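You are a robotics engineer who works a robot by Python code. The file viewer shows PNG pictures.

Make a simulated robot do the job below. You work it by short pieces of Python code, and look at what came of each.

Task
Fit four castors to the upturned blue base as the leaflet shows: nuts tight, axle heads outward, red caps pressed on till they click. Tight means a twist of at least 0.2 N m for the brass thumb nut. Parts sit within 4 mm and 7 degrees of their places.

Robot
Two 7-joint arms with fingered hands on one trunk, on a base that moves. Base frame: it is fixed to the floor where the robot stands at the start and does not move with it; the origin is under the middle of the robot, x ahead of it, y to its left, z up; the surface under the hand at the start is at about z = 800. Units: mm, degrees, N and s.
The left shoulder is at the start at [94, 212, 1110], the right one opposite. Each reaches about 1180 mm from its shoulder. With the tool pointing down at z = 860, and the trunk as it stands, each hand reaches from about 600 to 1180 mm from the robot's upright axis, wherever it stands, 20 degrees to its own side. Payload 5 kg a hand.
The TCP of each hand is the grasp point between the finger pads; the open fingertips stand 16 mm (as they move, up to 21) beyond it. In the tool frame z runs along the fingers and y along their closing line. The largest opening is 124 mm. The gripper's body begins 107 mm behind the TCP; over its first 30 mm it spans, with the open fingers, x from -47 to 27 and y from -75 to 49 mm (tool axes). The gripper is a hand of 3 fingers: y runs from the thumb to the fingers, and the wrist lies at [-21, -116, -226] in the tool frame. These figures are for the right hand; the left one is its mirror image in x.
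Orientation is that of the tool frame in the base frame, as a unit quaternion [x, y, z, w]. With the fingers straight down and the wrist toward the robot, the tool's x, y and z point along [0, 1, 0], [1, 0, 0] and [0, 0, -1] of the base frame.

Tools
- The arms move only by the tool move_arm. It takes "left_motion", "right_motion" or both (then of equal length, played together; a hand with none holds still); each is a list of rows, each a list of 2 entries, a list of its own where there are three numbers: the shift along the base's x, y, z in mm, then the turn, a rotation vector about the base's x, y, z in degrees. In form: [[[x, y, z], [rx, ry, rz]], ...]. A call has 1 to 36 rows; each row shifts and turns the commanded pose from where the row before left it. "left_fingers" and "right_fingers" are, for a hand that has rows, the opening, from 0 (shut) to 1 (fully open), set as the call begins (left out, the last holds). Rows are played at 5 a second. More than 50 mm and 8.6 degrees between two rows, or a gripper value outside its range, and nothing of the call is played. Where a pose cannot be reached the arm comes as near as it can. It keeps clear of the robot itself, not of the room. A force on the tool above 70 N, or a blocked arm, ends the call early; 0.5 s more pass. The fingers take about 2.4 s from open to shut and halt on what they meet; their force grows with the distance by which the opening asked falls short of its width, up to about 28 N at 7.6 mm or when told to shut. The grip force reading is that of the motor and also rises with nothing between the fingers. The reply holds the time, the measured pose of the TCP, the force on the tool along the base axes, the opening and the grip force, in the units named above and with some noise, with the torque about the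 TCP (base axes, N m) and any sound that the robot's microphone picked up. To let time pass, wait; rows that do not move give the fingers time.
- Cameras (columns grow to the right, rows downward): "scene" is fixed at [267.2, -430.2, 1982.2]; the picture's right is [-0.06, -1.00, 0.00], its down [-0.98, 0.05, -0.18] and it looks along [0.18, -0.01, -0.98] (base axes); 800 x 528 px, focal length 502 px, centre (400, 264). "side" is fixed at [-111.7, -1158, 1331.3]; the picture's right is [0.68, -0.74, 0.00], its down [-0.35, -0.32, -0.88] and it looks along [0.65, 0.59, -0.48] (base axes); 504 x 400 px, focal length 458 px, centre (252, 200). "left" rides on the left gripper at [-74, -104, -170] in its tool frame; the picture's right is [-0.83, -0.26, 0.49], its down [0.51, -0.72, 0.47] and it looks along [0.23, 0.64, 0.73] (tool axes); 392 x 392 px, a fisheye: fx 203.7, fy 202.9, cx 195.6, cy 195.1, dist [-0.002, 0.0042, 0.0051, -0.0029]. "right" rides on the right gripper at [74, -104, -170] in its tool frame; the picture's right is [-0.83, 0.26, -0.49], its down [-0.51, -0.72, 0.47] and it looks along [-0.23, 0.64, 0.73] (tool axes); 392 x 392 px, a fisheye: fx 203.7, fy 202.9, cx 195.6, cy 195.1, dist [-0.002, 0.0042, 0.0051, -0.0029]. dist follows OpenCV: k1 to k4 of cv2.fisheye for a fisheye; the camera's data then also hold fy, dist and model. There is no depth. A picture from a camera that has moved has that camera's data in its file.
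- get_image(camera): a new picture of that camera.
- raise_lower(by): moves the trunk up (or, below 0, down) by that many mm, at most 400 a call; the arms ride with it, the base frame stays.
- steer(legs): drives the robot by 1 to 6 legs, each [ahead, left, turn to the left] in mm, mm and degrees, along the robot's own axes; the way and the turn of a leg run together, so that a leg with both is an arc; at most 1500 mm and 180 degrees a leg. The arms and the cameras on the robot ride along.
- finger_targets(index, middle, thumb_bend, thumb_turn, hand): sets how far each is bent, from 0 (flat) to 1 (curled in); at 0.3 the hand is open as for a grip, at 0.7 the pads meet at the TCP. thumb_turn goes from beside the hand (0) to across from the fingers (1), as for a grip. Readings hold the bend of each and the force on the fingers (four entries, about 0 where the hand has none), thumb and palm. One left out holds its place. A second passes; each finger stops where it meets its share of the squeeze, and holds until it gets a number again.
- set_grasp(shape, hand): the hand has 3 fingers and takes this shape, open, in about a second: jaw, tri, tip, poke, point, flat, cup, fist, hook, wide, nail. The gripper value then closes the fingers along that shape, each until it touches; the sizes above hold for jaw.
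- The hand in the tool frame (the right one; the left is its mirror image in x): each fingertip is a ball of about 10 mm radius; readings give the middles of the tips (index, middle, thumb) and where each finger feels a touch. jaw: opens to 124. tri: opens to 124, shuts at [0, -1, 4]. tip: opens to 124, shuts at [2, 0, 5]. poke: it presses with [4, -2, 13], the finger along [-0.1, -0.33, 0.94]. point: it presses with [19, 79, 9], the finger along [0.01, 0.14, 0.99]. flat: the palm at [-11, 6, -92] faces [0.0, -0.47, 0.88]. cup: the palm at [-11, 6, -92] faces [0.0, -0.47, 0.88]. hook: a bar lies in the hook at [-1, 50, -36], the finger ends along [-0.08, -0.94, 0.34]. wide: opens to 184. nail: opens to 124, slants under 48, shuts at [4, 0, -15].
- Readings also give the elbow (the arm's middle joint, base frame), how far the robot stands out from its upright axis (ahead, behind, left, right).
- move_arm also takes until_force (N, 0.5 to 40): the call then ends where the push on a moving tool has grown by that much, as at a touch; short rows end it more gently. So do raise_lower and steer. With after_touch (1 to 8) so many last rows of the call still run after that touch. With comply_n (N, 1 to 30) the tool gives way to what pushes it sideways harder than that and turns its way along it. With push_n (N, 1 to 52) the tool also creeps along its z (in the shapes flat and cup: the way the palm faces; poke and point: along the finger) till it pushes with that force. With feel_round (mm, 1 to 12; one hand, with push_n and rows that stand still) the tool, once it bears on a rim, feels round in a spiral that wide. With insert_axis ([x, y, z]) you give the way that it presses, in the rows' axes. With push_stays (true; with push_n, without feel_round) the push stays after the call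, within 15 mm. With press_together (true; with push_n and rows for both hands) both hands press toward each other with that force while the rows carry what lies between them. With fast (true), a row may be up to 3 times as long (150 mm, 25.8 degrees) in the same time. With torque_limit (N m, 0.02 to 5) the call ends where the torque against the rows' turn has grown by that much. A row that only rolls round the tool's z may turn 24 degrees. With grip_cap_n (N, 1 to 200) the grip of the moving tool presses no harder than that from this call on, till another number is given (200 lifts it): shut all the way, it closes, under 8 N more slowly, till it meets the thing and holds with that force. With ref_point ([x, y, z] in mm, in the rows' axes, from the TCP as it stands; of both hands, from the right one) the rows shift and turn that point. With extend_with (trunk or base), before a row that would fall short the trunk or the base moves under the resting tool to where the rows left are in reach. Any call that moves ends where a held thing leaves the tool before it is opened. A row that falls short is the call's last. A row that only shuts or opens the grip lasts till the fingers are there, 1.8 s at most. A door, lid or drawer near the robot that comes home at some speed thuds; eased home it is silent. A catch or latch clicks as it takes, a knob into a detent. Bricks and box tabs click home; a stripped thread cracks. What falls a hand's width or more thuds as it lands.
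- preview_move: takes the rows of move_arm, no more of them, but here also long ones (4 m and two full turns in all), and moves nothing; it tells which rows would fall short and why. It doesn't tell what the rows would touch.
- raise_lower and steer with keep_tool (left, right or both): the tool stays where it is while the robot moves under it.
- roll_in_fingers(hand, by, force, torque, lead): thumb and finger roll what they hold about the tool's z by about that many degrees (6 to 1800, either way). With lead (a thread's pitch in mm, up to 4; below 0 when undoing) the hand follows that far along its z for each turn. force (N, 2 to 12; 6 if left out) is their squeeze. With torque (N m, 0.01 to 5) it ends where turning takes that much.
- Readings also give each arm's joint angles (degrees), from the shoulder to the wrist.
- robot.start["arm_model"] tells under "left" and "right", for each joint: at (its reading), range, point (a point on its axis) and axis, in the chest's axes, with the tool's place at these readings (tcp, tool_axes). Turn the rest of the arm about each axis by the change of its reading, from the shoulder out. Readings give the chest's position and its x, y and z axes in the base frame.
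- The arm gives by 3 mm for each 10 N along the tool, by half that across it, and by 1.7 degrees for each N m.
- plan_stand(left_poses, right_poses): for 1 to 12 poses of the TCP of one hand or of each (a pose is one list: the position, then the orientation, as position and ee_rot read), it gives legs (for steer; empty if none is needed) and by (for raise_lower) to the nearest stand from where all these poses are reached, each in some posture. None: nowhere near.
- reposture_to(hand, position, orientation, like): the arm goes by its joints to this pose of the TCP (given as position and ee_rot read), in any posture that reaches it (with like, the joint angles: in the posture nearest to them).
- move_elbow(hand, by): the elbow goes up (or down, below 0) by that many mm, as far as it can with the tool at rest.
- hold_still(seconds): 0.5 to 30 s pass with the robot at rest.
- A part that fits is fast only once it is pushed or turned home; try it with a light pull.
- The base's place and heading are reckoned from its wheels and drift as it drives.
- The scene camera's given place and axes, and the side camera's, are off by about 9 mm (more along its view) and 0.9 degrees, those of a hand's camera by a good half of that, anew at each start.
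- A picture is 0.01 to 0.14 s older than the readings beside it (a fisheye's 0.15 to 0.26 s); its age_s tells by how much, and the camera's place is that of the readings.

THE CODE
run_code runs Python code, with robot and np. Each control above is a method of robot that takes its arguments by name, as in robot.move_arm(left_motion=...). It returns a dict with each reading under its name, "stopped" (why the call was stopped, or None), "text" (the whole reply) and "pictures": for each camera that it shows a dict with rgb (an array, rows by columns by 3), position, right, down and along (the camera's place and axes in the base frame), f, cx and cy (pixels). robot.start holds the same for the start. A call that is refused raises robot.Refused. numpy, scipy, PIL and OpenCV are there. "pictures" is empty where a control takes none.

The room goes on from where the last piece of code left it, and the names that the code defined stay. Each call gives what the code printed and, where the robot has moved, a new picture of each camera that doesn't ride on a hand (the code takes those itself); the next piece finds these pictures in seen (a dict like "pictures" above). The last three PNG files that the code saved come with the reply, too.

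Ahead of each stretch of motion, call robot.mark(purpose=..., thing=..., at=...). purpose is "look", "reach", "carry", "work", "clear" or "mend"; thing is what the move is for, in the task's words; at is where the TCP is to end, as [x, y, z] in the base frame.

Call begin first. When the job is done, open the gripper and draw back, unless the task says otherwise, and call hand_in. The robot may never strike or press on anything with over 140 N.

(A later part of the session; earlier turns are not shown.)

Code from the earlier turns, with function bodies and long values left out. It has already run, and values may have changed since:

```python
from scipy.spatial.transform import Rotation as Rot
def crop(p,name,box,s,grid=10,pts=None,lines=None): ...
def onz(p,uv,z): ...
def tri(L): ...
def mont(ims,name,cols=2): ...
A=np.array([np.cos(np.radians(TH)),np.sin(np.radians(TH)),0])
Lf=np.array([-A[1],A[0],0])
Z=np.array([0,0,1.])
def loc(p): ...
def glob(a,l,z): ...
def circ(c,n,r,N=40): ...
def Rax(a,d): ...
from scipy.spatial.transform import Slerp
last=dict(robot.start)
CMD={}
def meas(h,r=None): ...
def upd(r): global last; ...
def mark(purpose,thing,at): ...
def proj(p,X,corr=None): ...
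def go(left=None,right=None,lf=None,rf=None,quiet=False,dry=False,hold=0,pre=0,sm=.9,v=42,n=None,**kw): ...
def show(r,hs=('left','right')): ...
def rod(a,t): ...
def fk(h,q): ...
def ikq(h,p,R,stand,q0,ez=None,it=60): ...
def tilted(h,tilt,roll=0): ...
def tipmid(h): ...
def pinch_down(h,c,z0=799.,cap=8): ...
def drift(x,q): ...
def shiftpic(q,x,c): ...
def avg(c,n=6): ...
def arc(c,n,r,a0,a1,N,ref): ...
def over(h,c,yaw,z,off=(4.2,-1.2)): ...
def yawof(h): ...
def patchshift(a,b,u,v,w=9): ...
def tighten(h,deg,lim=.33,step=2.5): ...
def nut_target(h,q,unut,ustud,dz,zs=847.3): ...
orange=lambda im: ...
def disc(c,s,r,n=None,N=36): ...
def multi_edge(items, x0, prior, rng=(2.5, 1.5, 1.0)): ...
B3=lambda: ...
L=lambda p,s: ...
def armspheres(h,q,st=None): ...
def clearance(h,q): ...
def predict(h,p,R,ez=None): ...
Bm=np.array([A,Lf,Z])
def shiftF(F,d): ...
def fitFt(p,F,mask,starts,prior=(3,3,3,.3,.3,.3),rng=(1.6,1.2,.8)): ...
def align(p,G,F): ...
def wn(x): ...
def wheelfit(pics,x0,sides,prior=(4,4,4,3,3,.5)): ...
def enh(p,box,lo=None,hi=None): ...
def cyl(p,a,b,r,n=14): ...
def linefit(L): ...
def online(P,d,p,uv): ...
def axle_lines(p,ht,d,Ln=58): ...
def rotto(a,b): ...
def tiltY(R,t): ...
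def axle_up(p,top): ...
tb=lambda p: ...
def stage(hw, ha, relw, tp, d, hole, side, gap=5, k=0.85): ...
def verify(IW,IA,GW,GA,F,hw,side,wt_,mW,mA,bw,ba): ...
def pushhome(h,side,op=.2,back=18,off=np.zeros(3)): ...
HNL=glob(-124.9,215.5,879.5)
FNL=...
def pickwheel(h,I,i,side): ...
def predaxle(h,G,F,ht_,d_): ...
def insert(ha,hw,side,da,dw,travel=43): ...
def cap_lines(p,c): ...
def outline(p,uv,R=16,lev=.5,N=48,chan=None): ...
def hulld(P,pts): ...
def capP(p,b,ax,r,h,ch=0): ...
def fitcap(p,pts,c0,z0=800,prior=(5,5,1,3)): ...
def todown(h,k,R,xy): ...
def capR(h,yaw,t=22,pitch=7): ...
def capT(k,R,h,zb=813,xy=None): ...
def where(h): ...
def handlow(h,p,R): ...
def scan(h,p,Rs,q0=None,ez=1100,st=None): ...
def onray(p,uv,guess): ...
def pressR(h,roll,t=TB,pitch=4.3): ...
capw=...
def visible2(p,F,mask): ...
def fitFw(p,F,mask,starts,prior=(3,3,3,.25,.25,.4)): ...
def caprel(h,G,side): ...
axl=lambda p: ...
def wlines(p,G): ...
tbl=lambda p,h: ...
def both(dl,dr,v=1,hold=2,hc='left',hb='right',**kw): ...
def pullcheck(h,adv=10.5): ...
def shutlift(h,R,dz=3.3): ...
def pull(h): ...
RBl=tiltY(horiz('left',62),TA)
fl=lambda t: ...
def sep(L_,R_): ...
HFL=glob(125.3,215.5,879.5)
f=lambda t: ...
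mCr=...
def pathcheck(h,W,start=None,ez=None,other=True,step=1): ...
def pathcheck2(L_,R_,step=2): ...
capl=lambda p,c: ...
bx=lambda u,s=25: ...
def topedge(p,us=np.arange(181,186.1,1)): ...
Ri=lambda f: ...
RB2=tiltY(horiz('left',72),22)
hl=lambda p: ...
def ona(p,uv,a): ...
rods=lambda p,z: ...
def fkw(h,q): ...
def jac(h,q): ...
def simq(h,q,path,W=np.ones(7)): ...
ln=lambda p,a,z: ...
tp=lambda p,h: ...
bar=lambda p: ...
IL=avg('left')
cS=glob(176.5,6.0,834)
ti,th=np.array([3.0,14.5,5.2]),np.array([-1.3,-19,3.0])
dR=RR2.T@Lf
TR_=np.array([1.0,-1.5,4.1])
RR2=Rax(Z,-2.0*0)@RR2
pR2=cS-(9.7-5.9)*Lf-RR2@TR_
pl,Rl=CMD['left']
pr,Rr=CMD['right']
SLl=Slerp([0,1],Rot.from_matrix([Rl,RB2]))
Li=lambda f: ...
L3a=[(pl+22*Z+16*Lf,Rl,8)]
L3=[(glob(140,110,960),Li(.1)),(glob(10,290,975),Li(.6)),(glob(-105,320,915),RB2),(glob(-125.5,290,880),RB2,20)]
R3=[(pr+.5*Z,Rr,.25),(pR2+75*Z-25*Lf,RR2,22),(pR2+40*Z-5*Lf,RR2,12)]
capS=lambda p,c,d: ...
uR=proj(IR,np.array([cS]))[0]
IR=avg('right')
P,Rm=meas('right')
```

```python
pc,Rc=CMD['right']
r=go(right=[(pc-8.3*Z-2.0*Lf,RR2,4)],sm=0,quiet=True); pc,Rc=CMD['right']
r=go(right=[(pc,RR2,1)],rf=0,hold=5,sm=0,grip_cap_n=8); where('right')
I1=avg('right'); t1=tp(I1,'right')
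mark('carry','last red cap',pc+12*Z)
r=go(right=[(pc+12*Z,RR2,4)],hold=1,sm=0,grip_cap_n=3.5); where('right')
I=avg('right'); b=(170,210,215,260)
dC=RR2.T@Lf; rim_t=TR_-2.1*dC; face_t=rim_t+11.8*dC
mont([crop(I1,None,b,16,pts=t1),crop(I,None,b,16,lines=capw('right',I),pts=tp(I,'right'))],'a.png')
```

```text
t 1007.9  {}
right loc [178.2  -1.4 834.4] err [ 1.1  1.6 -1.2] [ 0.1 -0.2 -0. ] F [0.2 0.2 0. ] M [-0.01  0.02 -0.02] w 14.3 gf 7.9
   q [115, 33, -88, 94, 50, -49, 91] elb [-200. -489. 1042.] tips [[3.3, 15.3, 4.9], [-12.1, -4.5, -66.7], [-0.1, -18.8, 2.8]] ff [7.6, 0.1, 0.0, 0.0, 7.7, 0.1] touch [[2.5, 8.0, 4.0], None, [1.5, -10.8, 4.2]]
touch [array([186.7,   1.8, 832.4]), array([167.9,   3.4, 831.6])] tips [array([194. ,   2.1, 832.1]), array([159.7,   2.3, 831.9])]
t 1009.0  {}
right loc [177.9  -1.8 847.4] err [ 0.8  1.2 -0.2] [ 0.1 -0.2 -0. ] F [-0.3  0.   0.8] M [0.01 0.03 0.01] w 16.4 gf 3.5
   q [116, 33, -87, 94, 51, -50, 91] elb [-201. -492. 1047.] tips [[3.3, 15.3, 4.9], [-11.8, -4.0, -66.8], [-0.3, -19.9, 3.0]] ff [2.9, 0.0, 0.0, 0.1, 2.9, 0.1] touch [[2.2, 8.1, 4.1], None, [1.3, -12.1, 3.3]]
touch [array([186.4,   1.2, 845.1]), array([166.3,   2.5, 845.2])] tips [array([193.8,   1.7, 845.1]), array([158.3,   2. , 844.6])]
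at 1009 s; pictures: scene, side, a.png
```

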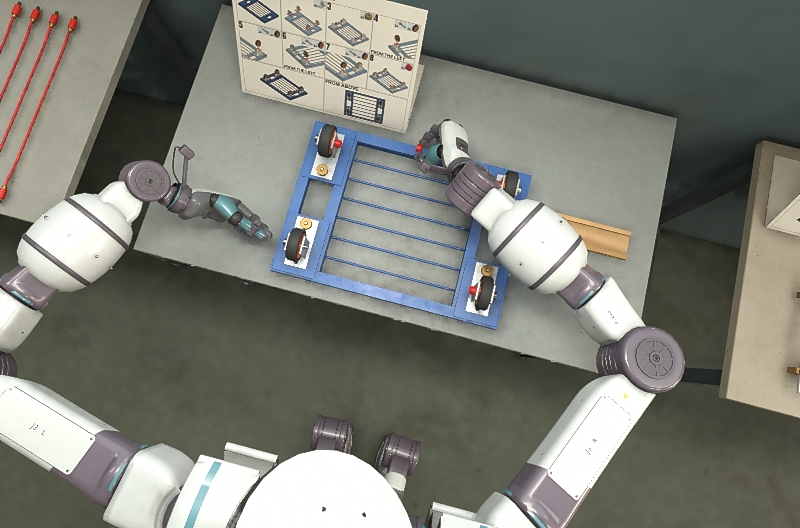

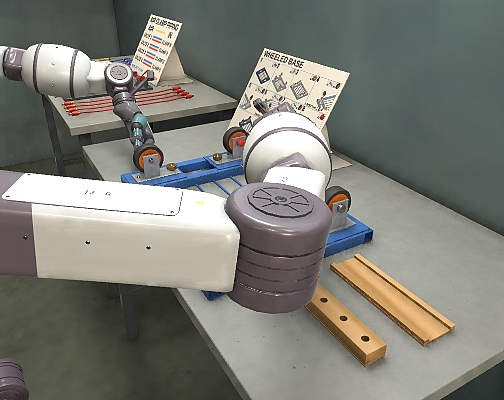

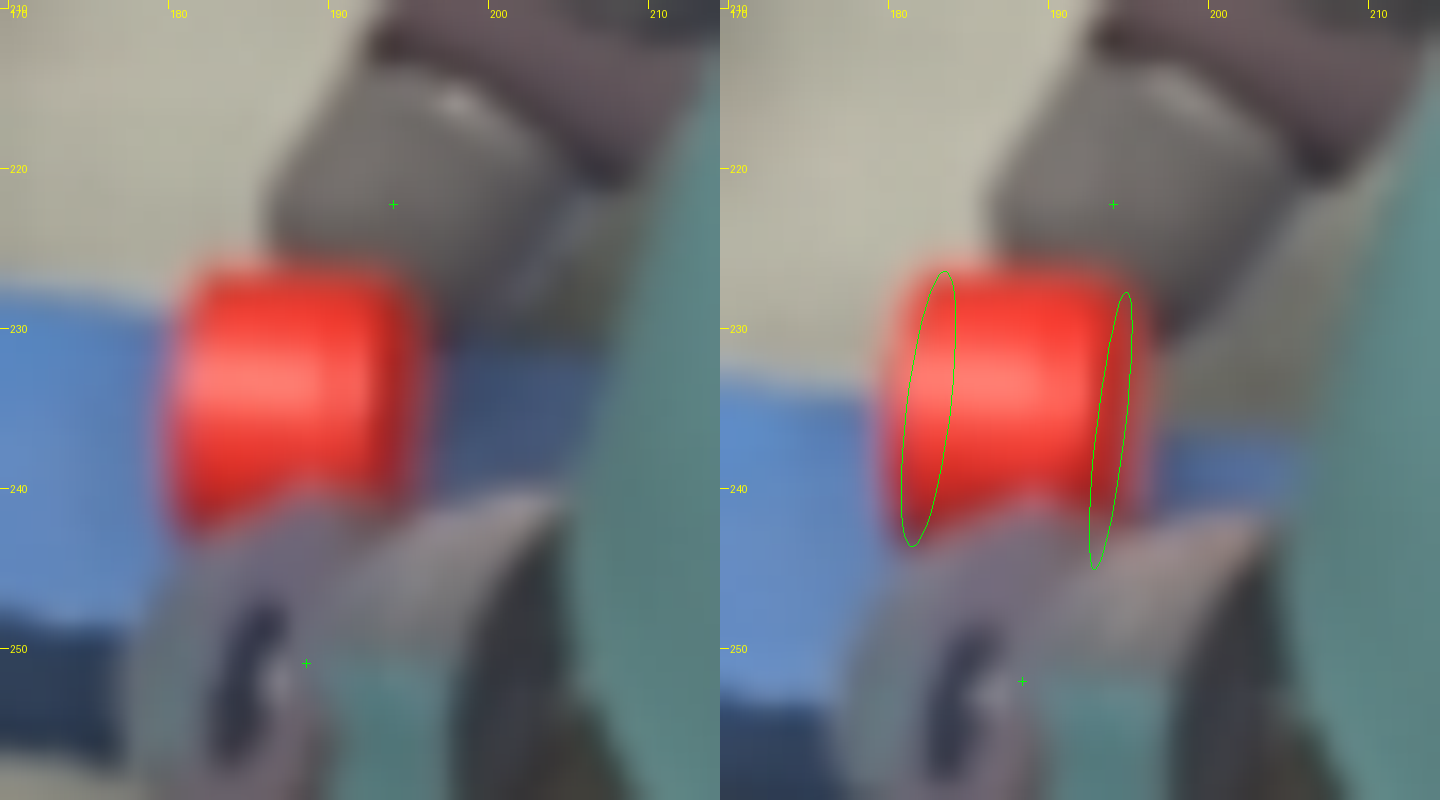

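```python
RP=pressR('right',35,58,8.8); dC=RP.T@Lf; rim_t=TR_-1.3*dC+np.array([0,.5,0]); face_t=rim_t+11.8*dC
crop(I,None,b,16,lines=capw('right',I)).save('a.png')
pP=HNL-(19.1+17)*Lf-RP@face_t-1.0*Z; print(loc(pP))
for ez in (930,970,1040): print(ez,predict('right',pP,RP,ez=ez))
pc,Rc=CMD['right']; SL=Slerp([0,1],Rot.from_matrix([Rc,RP])); Ri=lambda f:SL(f).as_matrix()
R4=[(pc+45*Z-10*A,Ri(.1),25),(glob(20,80,915),Ri(.6),38),(glob(-115,145,900),RP,30)]
pathcheck('right',R4+[(pP,RP,10)],ez=1000,step=2); print(go(right=R4+[(pP,RP,10)],dry=True))
```

```text
[-122.78  165.76  880.61]
930 (0, [103.0, 17.0, -67.0, 112.0, 67.0, -93.0, 113.0], [-177.0, -363.0, 947.0], [(21, 'NR', 3), (34, 'NR', 4), (41, 'NR', 5)])
970 (0, [106.0, 18.0, -70.0, 112.0, 69.0, -90.0, 114.0], [-171.0, -372.0, 970.0], [(40, 'NR', 3), (49, 'NR', 4), (51, 'NR', 5)])
1040 (0, [115.0, 20.0, -80.0, 112.0, 75.0, -80.0, 117.0], [-160.0, -390.0, 1040.0], [(85, 'NR', 5), (94, 'NR', 4), (95, 'NR', 6)])
[176, -3, 853] 0 [109, 33, -76, 94, 50, -56, 85] ez 1000 (34, 'NR', 6) arm-arm 352 low (67, 'mid')
[159, 2, 890] 0 [108, 32, -71, 95, 54, -64, 83] ez 1000 (58, 'NR', 6) arm-arm 360 low (103, 'mid')
[102, 34, 903] 0 [108, 30, -69, 100, 58, -73, 88] ez 1000 (68, 'NR', 5) arm-arm 313 low (116, 'mid')
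[40, 69, 912] 0 [109, 27, -68, 104, 62, -81, 94] ez 1000 (74, 'NR', 5) arm-arm 248 low (124, 'mid')
[-15, 97, 911] 0 [109, 25, -68, 107, 66, -85, 101] ez 1000 (76, 'NR', 5) arm-arm 195 low (122, 'mid')
[-66, 121, 905] 0 [109, 23, -70, 110, 70, -87, 107] ez 1000 (75, 'NR', 5) arm-arm 151 low (115, 'mid')
[-111, 144, 899] 0 [110, 21, -72, 112, 73, -87, 113] ez 1000 (73, 'NR', 5) arm-arm 118 low (108, 'mid')
[-120, 159, 887] 0 [110, 20, -74, 112, 72, -86, 115] ez 1000 (68, 'NR', 3) arm-arm 102 low (96, 'mid')
[-123, 166, 881] 0 [110, 19, -75, 112, 72, -85, 115] ez 1000 (65, 'NR', 3) arm-arm 94 low (89, 'mid')
17 rows; ['every row is in reach']
True
at 1009 s; pictures: scene, side, a.png
```

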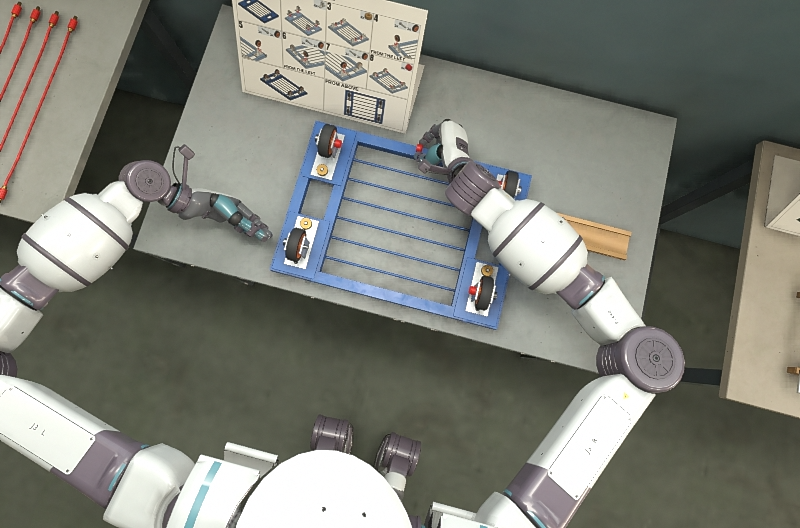

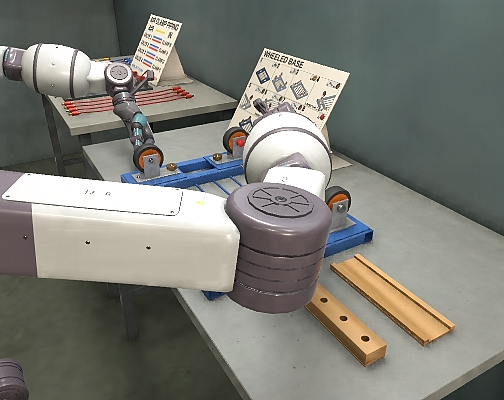

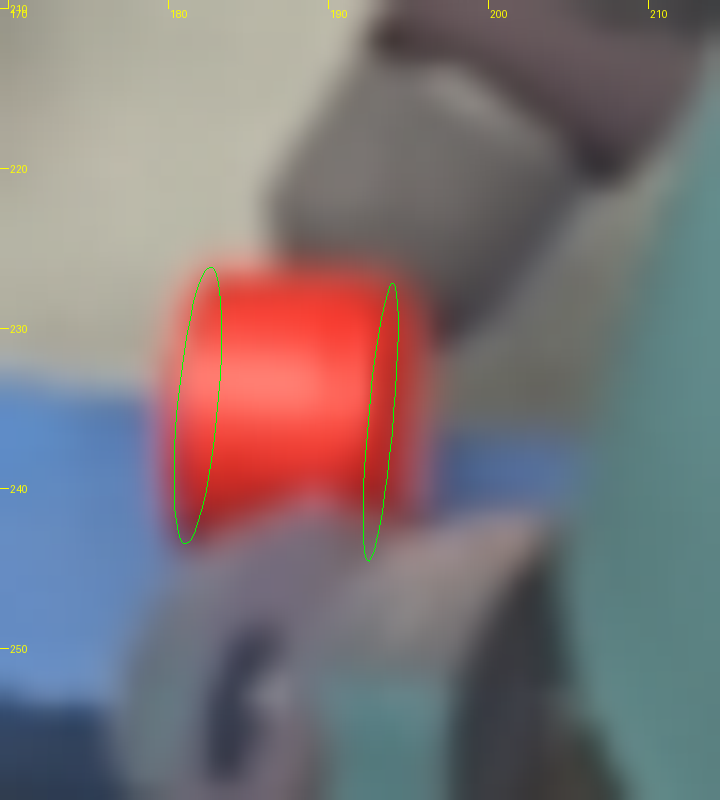

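```python
off_FL=Bm@(glob(125.9,254.7,879)+RBl@np.array([-4.0,4.3,5.0])-HFL); print('index tip at FL, from the axle',off_FL.round(1))
ti_l=np.array(last['left_fingertips'][0]); pB=HNL+Bm.T@(off_FL*[.5,1,.5])-RB2@ti_l; print(loc(pB))
mark('carry','last red cap',pP)
r=upd(robot.move_elbow(hand='right',by=90.)); show(r,('right',))
if r['right_gripper_width']>8:
    r=go(right=R4+[(pP,RP,10)],left=[(pB+14*Lf,RB2,5)]); print(clearance('right',last['right_joint angles']))
IR=avg('right'); IL=avg('left')
mont([crop(IR,None,(145,195,225,275),10,lines=hl(IR)+capw('right',IR)),crop(IL,None,(160,190,250,280),9,lines=hl(IL),pts=tp(IL,'left'))],'a.png')
```

```text
index tip at FL, from the axle [ 4.2 33.1 -3.4]
[-128.97  255.86  883.34]
t 1010.3  {}
right loc [178.   -2.  847.4] err [ 0.8  1.  -0.2] [ 0.2 -0.3  0.1] F [ 0.7  0.1 -1.1] M [-0.01 -0.    0.  ] w 16.4 gf 3.0
   q [129, 32, -106, 94, 54, -40, 101] elb [-192. -483. 1133.] tips [[3.3, 15.3, 4.9], [-11.8, -4.0, -66.8], [-0.3, -19.9, 3.0]] ff [3.0, 0.0, 0.0, 0.0, 2.9, 0.1] touch [[1.7, 8.0, 4.2], None, [0.7, -11.5, 3.3]]
t 1014.1  {}
left loc [-128.8  268.7  882.2] err [ 0.2 -1.2 -1.1] [0.  0.3 0.1] F [ 0.3 -0.1  0.1] M [-0.01 -0.01  0.01] w 0.1 gf 19.9
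   q [123, 81, -100, 106, 136, -70, 70] elb [-513.  631. 1099.] tips [[-6.6, 7.2, 5.2], [12.2, -3.4, -70.7], [-1.5, -5.0, 3.5]]
right loc [-122.1  167.6  880.9] err [0.7 1.8 0.3] [-0.1 -0.3  0.2] F [ 0.8 -0.2  0.4] M [0.02 0.01 0.03] w 16.4 gf 3.4
   q [135, 20, -101, 112, 86, -61, 120] elb [-158. -387. 1183.] tips [[3.3, 15.3, 4.9], [-11.8, -4.0, -66.8], [-0.3, -19.9, 3.0]] ff [2.9, 0.1, 0.0, 0.0, 2.9, 0.0] touch [[1.7, 7.7, 3.8], None, [1.1, -11.3, 2.8]]
[(150, 'NR', 6), (156, 'NR', 5), (166, 'NR', 7)]
at 1014 s; pictures: scene, side, a.png
```

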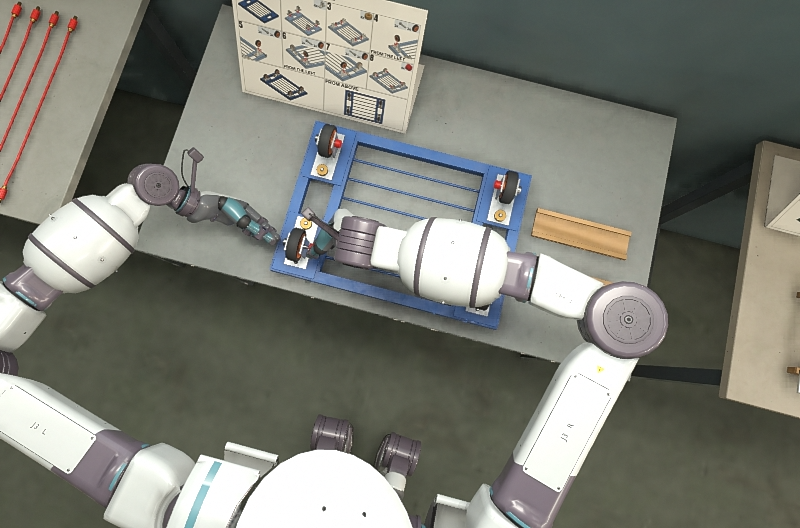

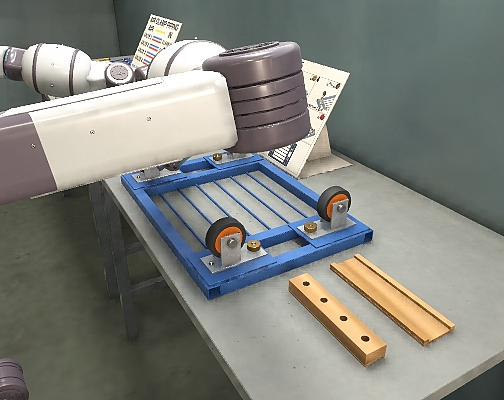

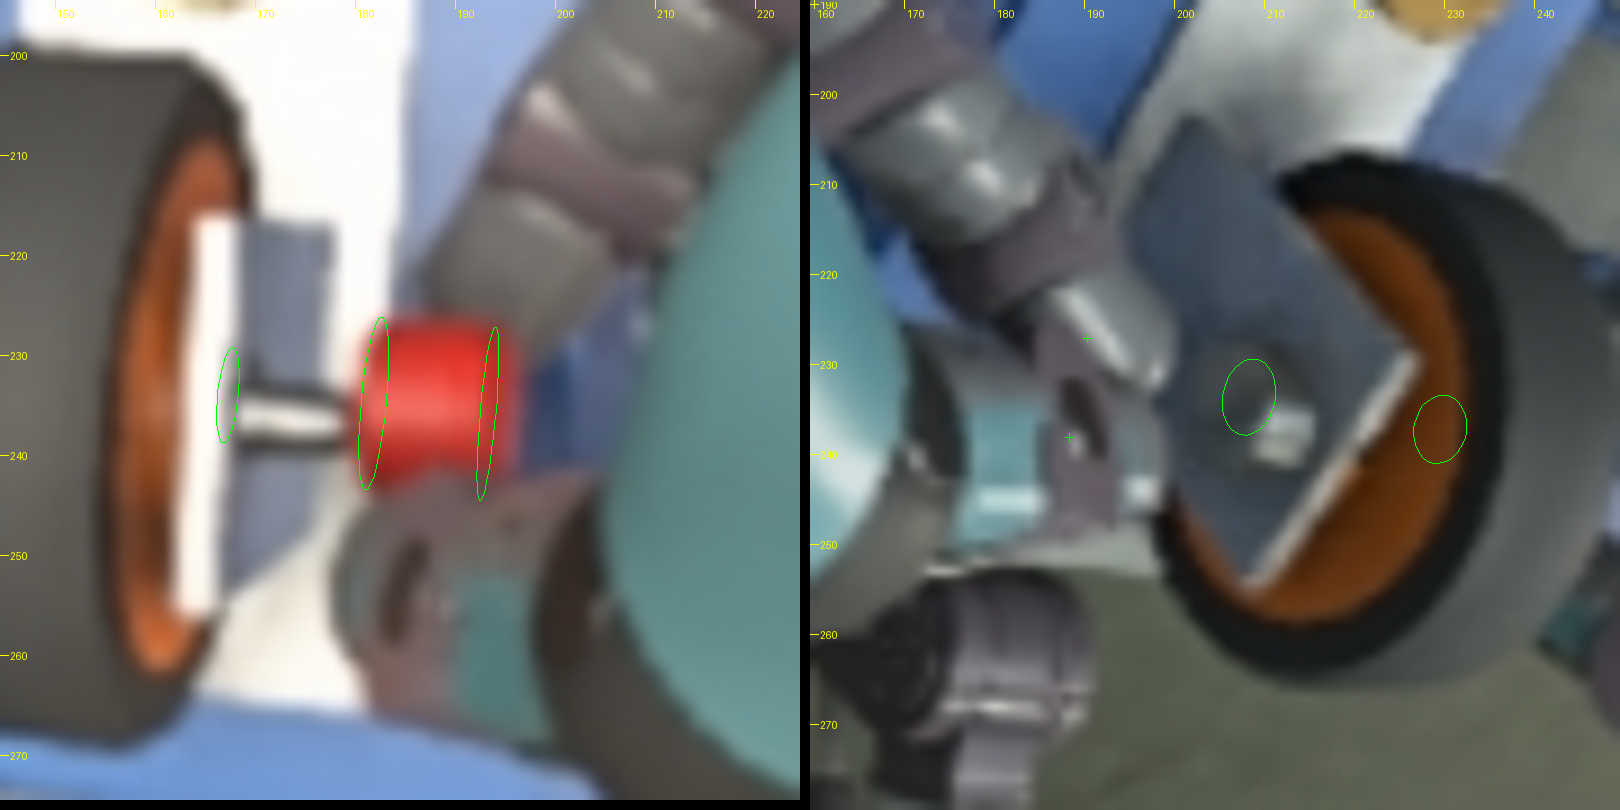

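```python
GC,lines=fitFw(IR,FNL,mCr,[np.zeros(3),-1.5*A,-1.5*A-1.0*Lf,-1.5*A+2*Z,-1.5*A-2*Z])
hole,n,lat,gap=caprel('right',GC,1)
GB_,linesL=None,None
mont([crop(IR,None,(140,185,220,275),10,lines=lines),crop(IR,None,(155,215,205,255),16,lines=axl(IR)+capw('right',IR))],'a.png')
print(Bm@n,loc(hole))
```

```text
[0. 0. 0.] [-1.47 -0.25  0.69 -3.13 -0.5   0.43] (173, 216, 0.2) hole [-126.6  215.9  880.2]
   [-1.43  0.46 -0.  ] [-0.09 -0.73  0.75 -3.12 -0.49  0.46] (187, 233, 0.19) hole [-126.6  215.9  880.2]
   [-1.74 -0.49 -0.  ] [ 0.41 -1.76  0.21  0.59 -0.28  0.21] (212, 232, 0.12) hole [-126.4  213.1  879.7]
   [-1.43  0.46  2.  ] [-0.11 -0.82 -0.93 -3.14 -0.47  0.55] (191, 233, 0.2) hole [-126.6  215.8  880.5]
   [-1.43  0.46 -2.  ] [ 0.11 -2.67  2.15  0.55 -0.25  0.21] (209, 231, 0.14) hole [-126.4  213.2  879.6]
face: gap to cheek 12.8 lateral [ 2.    0.01 -0.62] tilt [ 0.   0.  -0.7]
[ 0.   -1.   -0.01] [-126.31  194.02  879.51]
at 1014 s; pictures: a.png
```

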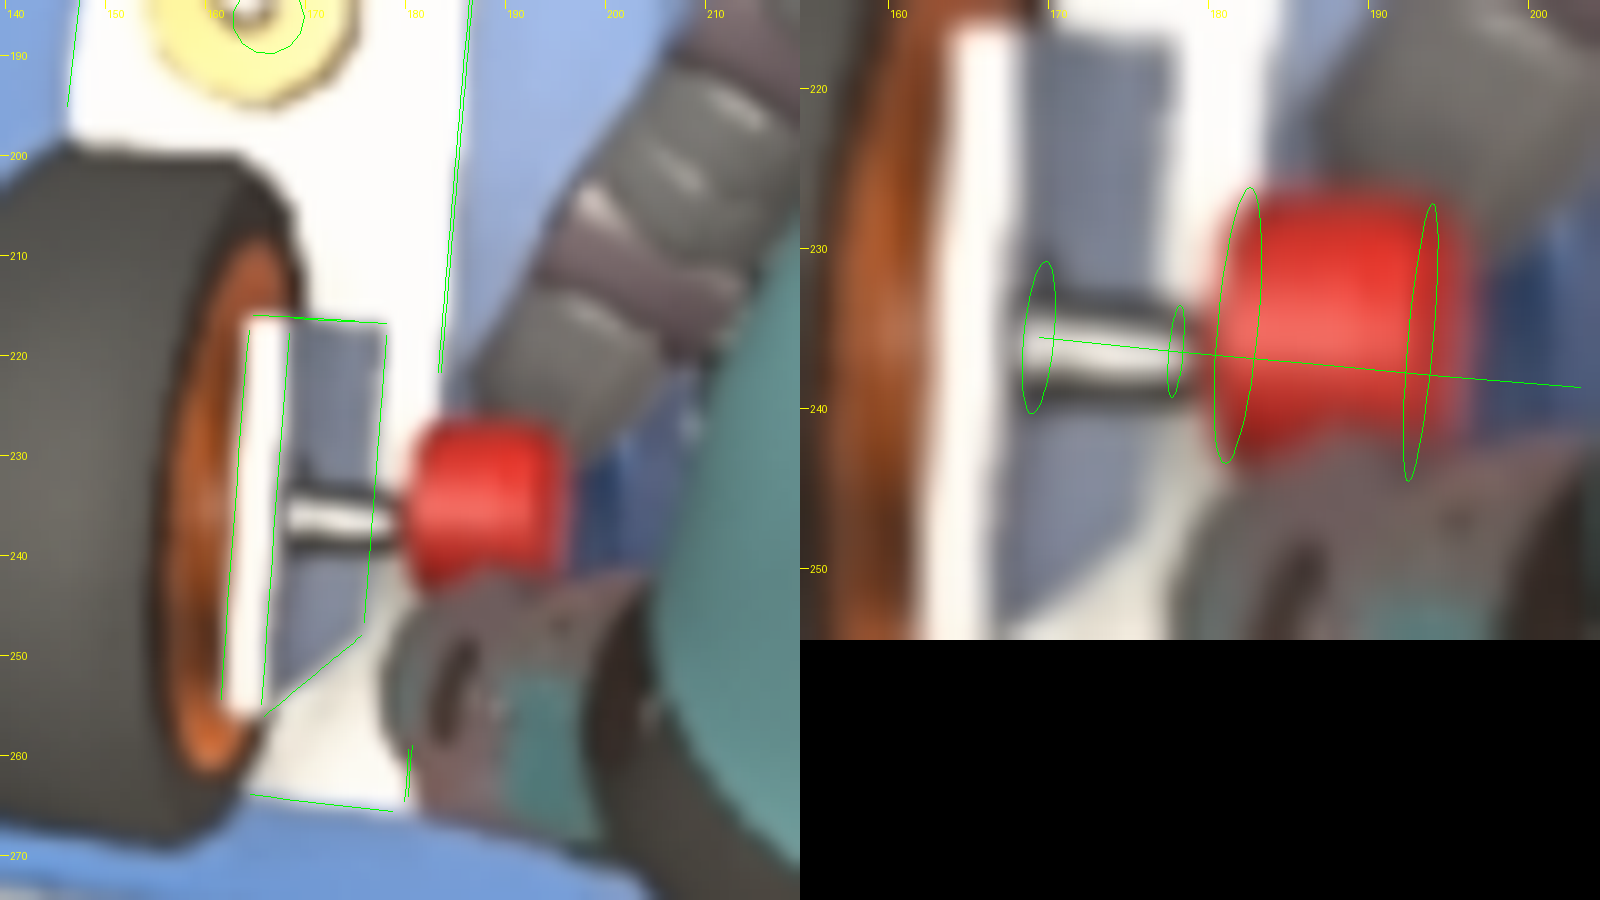

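```python
pc,Rc=CMD['right']; corr=-2.0*A-.6*Z
mark('work','red cap onto the near left axle',pc+corr-13*n)
r=go(left=[(pB+4*Lf,RB2,4),(pB-8*Lf,RB2,2)],right=[(pc+corr,Rc,1),(pc+corr+.01*Z,Rc,.002)],sm=0,until_force=4); where('left')
IR=avg('right'); IL=avg('left'); caprel('right',GC,1)
mont([crop(IR,None,(155,215,205,255),16,lines=axl(IR)+capw('right',IR)),crop(IL,None,(170,205,230,260),13,lines=hl(IL),pts=tp(IL,'left'))],'a.png')
```

```text
t 1015.7 STOP stopped in row 5 (left hand): the force on the tool changed by as much as was asked; the commanded pose now lies on the row's line, as far along as th {}
left loc [-129.1  259.3  883.6] err [0. 0. 0.] [0. 0. 0.] F [ 0.   0.9 -0.1] M [ 0.02 -0.02  0.01] w 0.1 gf 20.3
   q [123, 81, -100, 106, 136, -69, 71] elb [-508.  632. 1101.] tips [[-6.6, 7.2, 5.2], [12.2, -3.4, -70.7], [-1.5, -5.0, 3.5]]
right loc [-125.1  167.9  878.8] err [0. 0. 0.] [0. 0. 0.] F [-0.1  0.1 -0.3] M [0.   0.   0.01] w 16.4 gf 3.2
   q [135, 20, -101, 112, 85, -61, 121] elb [-160. -387. 1181.] tips [[3.3, 15.3, 4.9], [-11.8, -4.0, -66.8], [-0.3, -19.9, 3.0]] ff [2.9, 0.0, 0.0, 0.0, 2.9, 0.0] touch [[1.7, 8.7, 3.4], None, [0.2, -11.1, 3.7]]
touch [] tips [array([-122.9,  252. ,  878. ]), array([-130.5,  255.5,  888.4])]
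face: gap to cheek 12.6 lateral [-1.03  0.02 -2.72] tilt [ 0.   0.  -0.7]
at 1017 s; pictures: scene, side, a.png
```

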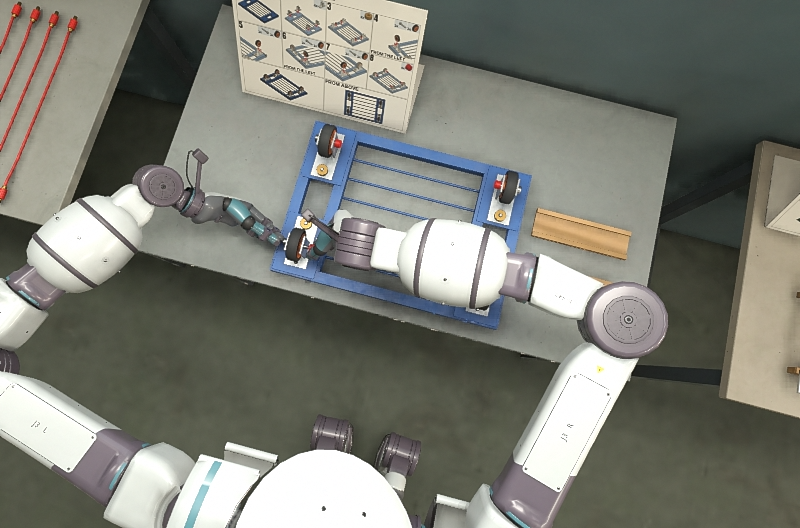

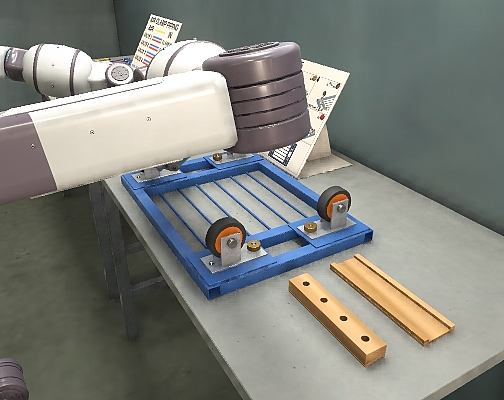

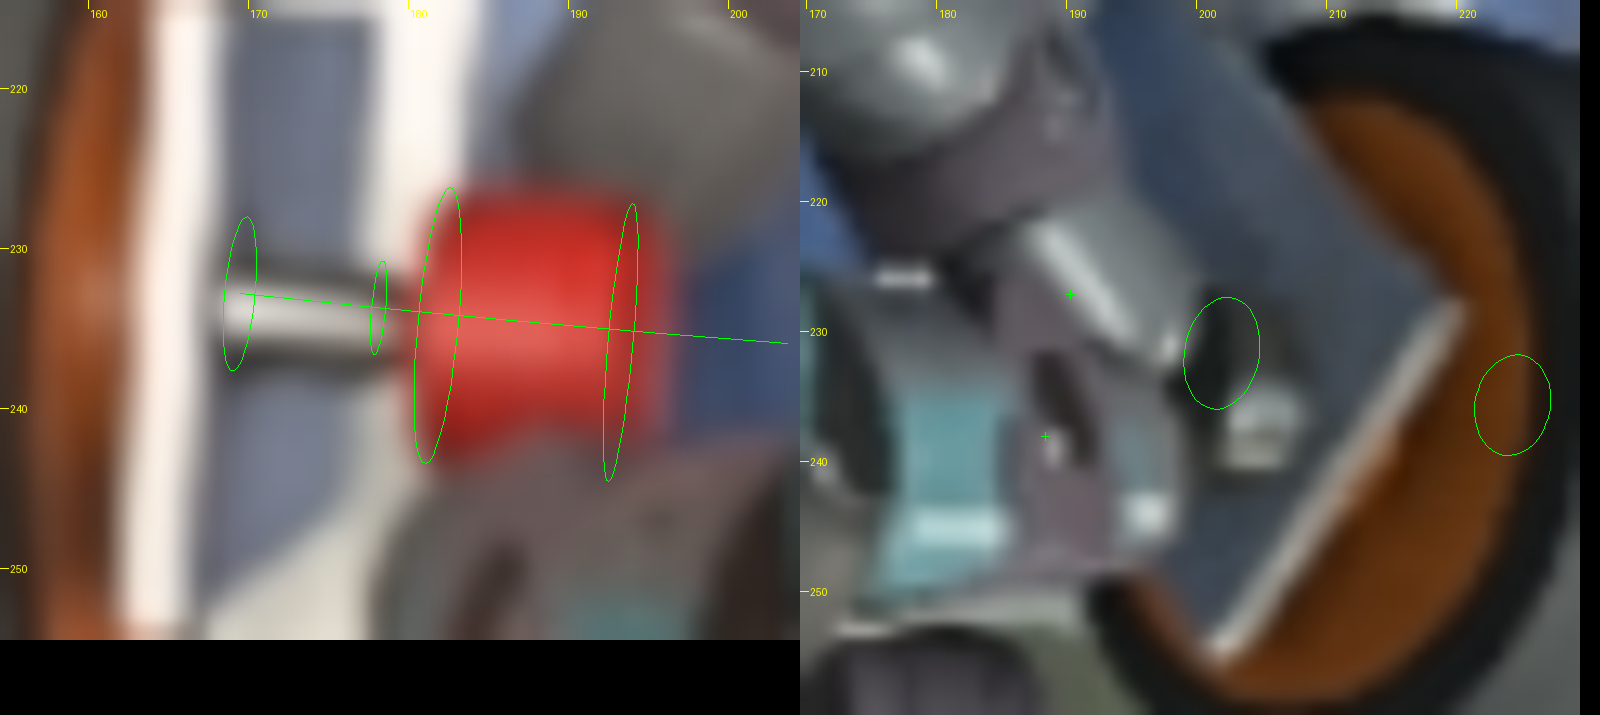

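```python
pl,Rl=CMD['left']; r=go(left=[(pl-.9*Lf,Rl,1)],sm=0,quiet=True)
pc,Rc=CMD['right']
r=go(right=[(pc-17*n,Rc,2)],sm=0,until_force=3.5,grip_cap_n=7)
print(r.get('heard')); show(r,('left',))
IR=avg('right'); caprel('right',GC,1)
mont([crop(IR,None,(155,210,210,260),15),crop(IR,None,(155,210,210,260),15,lines=axl(IR)+capw('right',IR))],'a.png')
```

```text
t 1023.3 STOP stopped in row 9 (right hand): the force on the tool changed by as much as was asked; the commanded pose now lies on the row's line, as far along as t {'heard': 'snap'}
right loc [-125.4  178.9  879.7] err [0. 0. 0.] [0. 0. 0.] F [-0.4 -1.6 -0.2] M [-0.    0.01  0.04] w 15.6 gf 7.3
   q [134, 18, -101, 111, 85, -61, 121] elb [-155. -375. 1180.] tips [[3.3, 15.3, 4.9], [-11.5, -2.6, -71.0], [-0.5, -18.9, 3.1]] ff [6.2, 0.0, 0.1, 0.1, 7.2, 0.1] touch [[2.0, 7.6, 4.0], None, [1.3, -11.4, 2.8]]
snap
t 1023.3 STOP stopped in row 9 (right hand): the force on the tool changed by as much as was asked; the commanded pose now lies on the row's line, as far along as t {'heard': 'snap'}
left loc [-129.6  259.6  883.5] err [-0.5  1.3 -0.1] [-0.1  0.1  0.1] F [ 0.3  0.2 -0.1] M [ 0.03 -0.01  0.02] w 0.1 gf 19.6
   q [123, 81, -100, 106, 136, -69, 71] elb [-509.  630. 1099.] tips [[-7.9, 7.0, 5.3], [12.2, -3.4, -70.7], [-1.5, -5.0, 3.5]]
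face: gap to cheek 1.5 lateral [-1.21  0.02 -1.94] tilt [ 0.   0.  -0.7]
at 1024 s; pictures: scene, side, a.png
```

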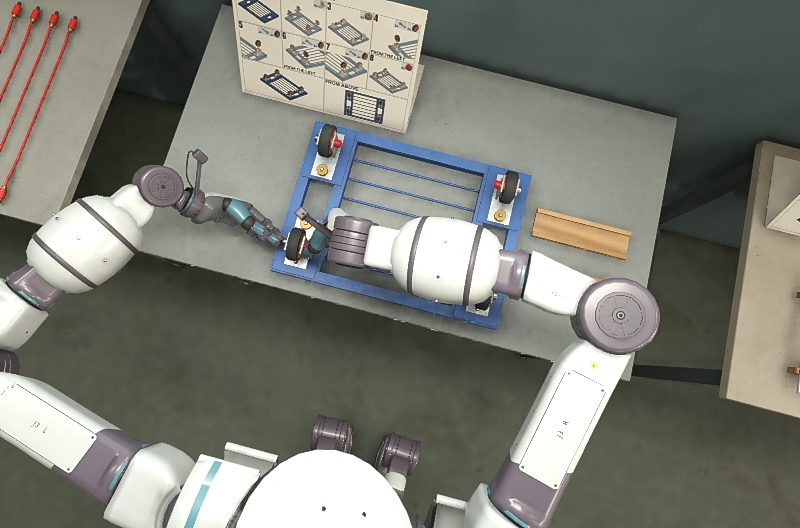

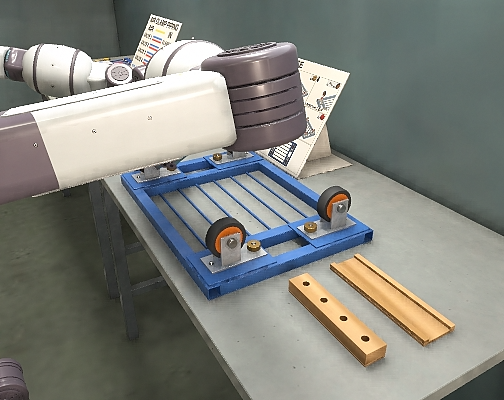

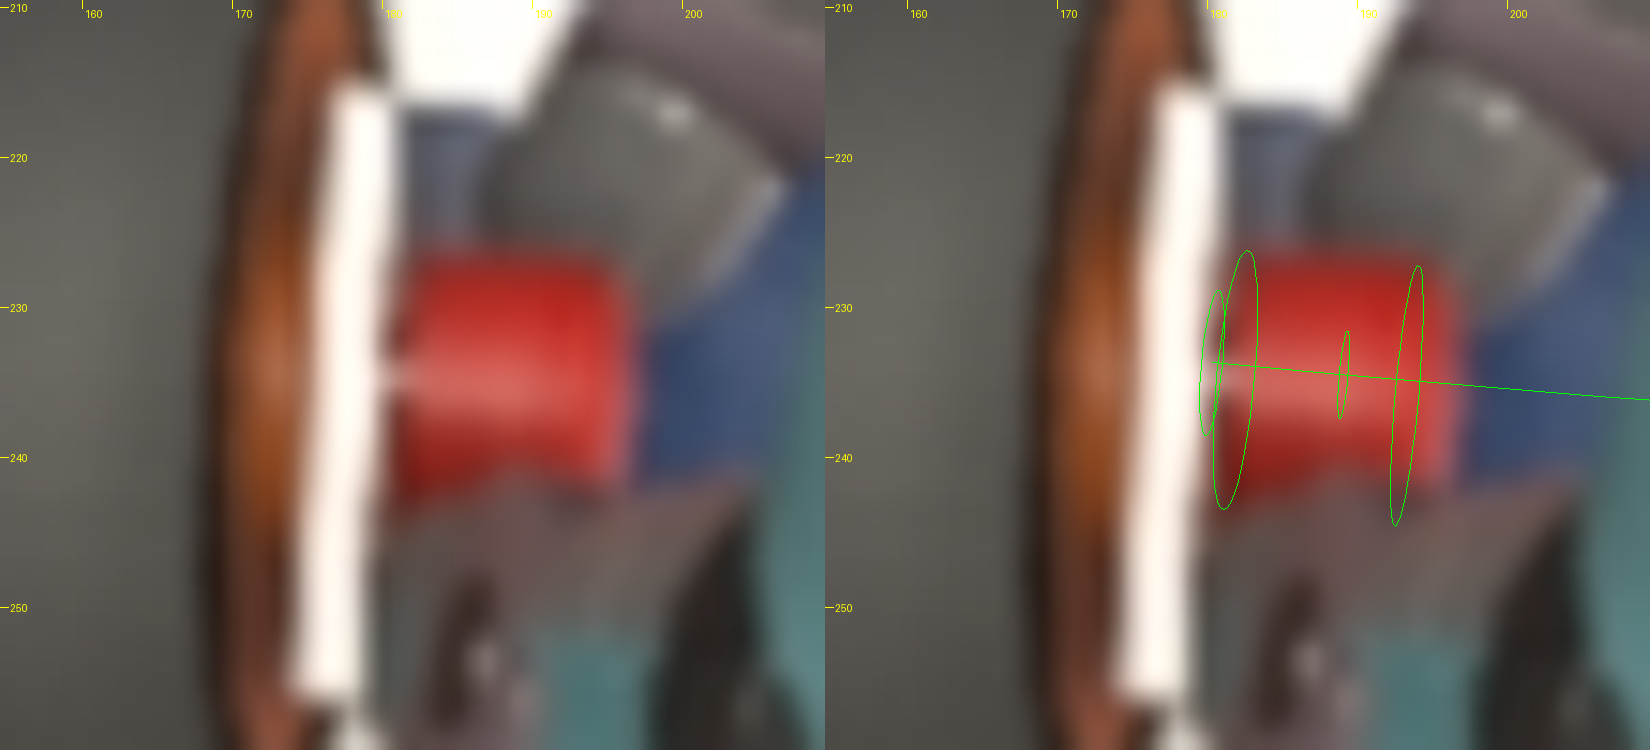

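```python
mark('work','light pull on the near left red cap',CMD['right'][0]+2*n)
r=pull('right')
```

```text
t 1025.7 STOP stopped in row 4 (right hand): the force on the tool changed by as much as was asked; the commanded pose now lies on the row's line, as far along as t {}
right loc [-124.4  178.2  879.9] err [0. 0. 0.] [0. 0. 0.] F [1.2 1.5 0.4] M [ 0.03 -0.01  0.02] w 15.6 gf 7.1
   q [134, 18, -101, 111, 85, -61, 121] elb [-156. -375. 1180.] tips [[3.3, 15.3, 4.9], [-11.5, -2.6, -71.0], [0.0, -19.4, 2.7]] ff [6.1, 0.1, 0.0, 0.1, 6.8, 0.0] touch [[2.2, 7.9, 4.3], None, [1.0, -11.7, 2.2]]
drawn back 0.7372015814583431
at 1026 s; pictures: scene, side, a.png
```

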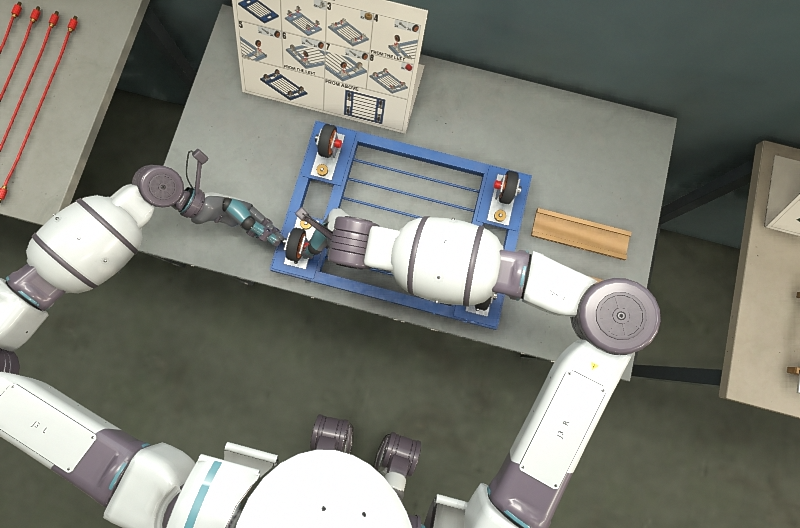

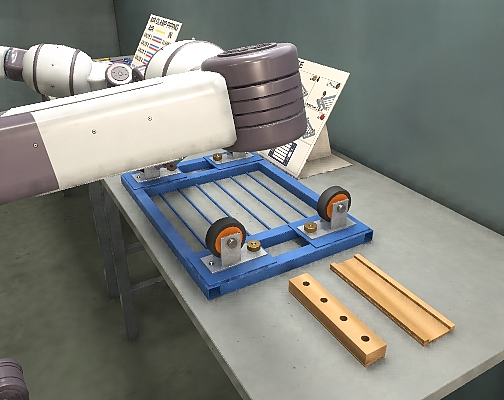

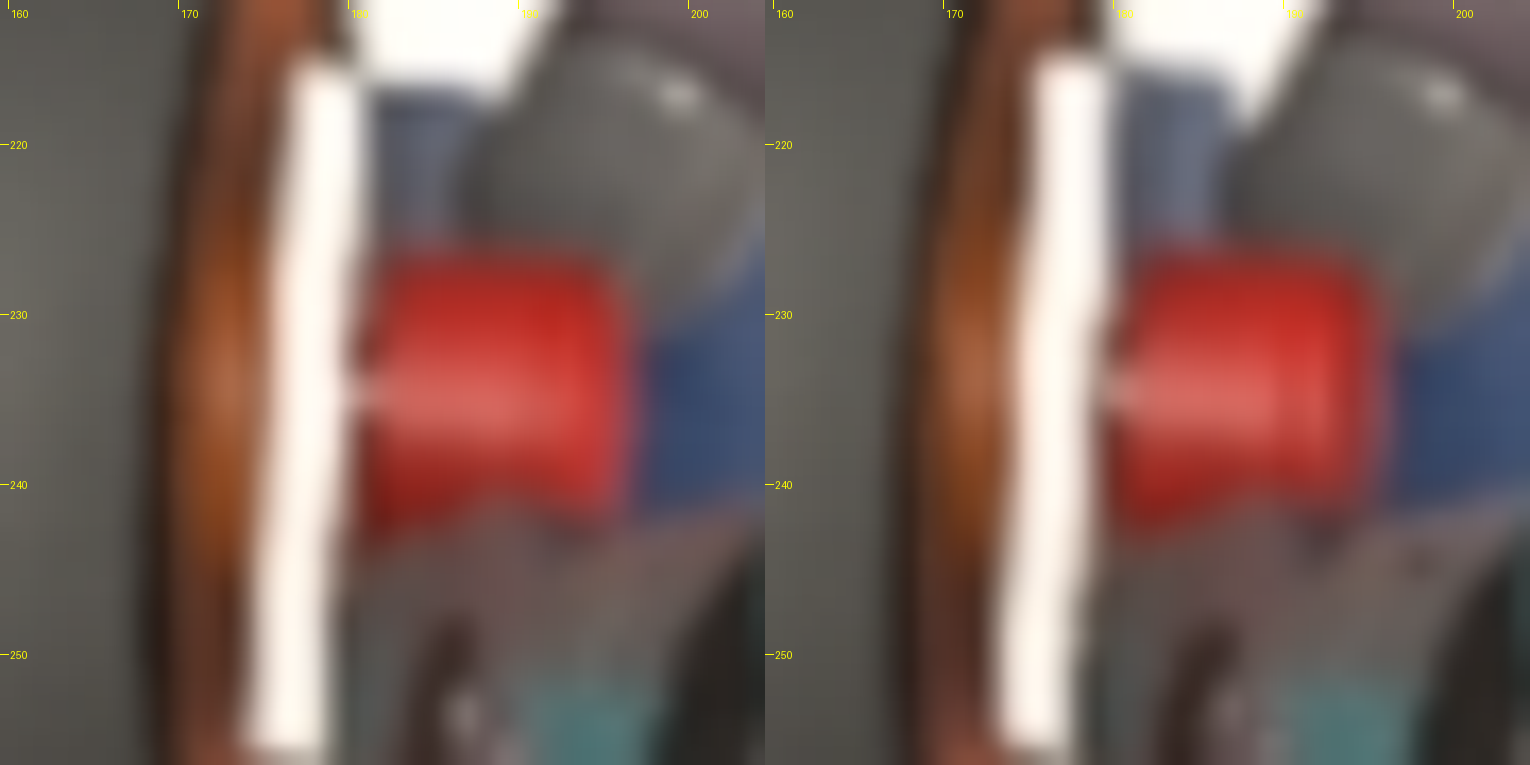

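```python
pc,Rc=CMD['right']; pl,Rl=CMD['left']
RE=[(pc+22*n+45*Z-25*Lf,Rc,25),(glob(-170,-10,1060),Rc,32)]
LE=[(pl+60*Lf+30*Z,Rl,25),(glob(-90,420,1020),Rl,32)]
mark('clear','near left red cap',RE[-1][0])
r=go(right=[(pc+22*n,Rc,10)],left=[(pl+22*Lf+2*Z,Rl,10)],rf=.2,pre=2,sm=0,quiet=True)
I1=avg('right'); I1L=avg('left')
ok=go(right=RE,left=LE,dry=True)
if ok: r=go(right=RE,left=LE,lf=1,rf=1,hold=2,grip_cap_n=200)
print(clearance('right',last['right_joint angles']),clearance('left',last['left_joint angles']))
IR=avg('right'); IL=avg('left'); S=avg('scene'); SD=avg('side')
mont([crop(I1,None,(135,190,215,280),9),crop(I1L,None,(175,190,255,280),9)],'a.png')
mont([crop(IR,None,(0,0,392,392),2),crop(IL,None,(0,0,392,392),2)],'b.png')
crop(SD,None,(100,100,400,320),5).save('c.png')
```

```text
11 rows; ['every row is in reach']
t 1031.4  {}
left loc [ -91.6  422.  1019. ] err [-1.6  2.  -1. ] [-0.1  0.2 -0.2] F [-0.2  0.4 -0.1] M [ 0.01 -0.01 -0.01] w 110.5 gf 0.0
   q [129, 81, -90, 85, 139, -96, 68] elb [-509.  631. 1119.] tips [[-0.3, 71.4, 2.9], [12.9, -4.1, -57.4], [-0.3, -72.3, 1.8]]
right loc [-169.4  -11.  1060.2] err [ 0.6 -1.   0.2] [0. 0. 0.] F [ 0.1 -0.   0.2] M [-0.01  0.01 -0.03] w 124.0 gf 0.0
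   q [147, 43, -90, 125, 105, -73, 109] elb [-265. -562. 1246.] tips [[-0.1, 70.7, 3.3], [-13.4, -4.3, -56.6], [-0.1, -71.4, 2.6]]
[(283, 'NR', 6), (289, 'NR', 7), (296, 'NR', 5)] [(246, 'table', 6), (255, 'table', 5), (257, 'table', 7)]
at 1035 s; pictures: scene, side, a.png, b.png, c.png
```

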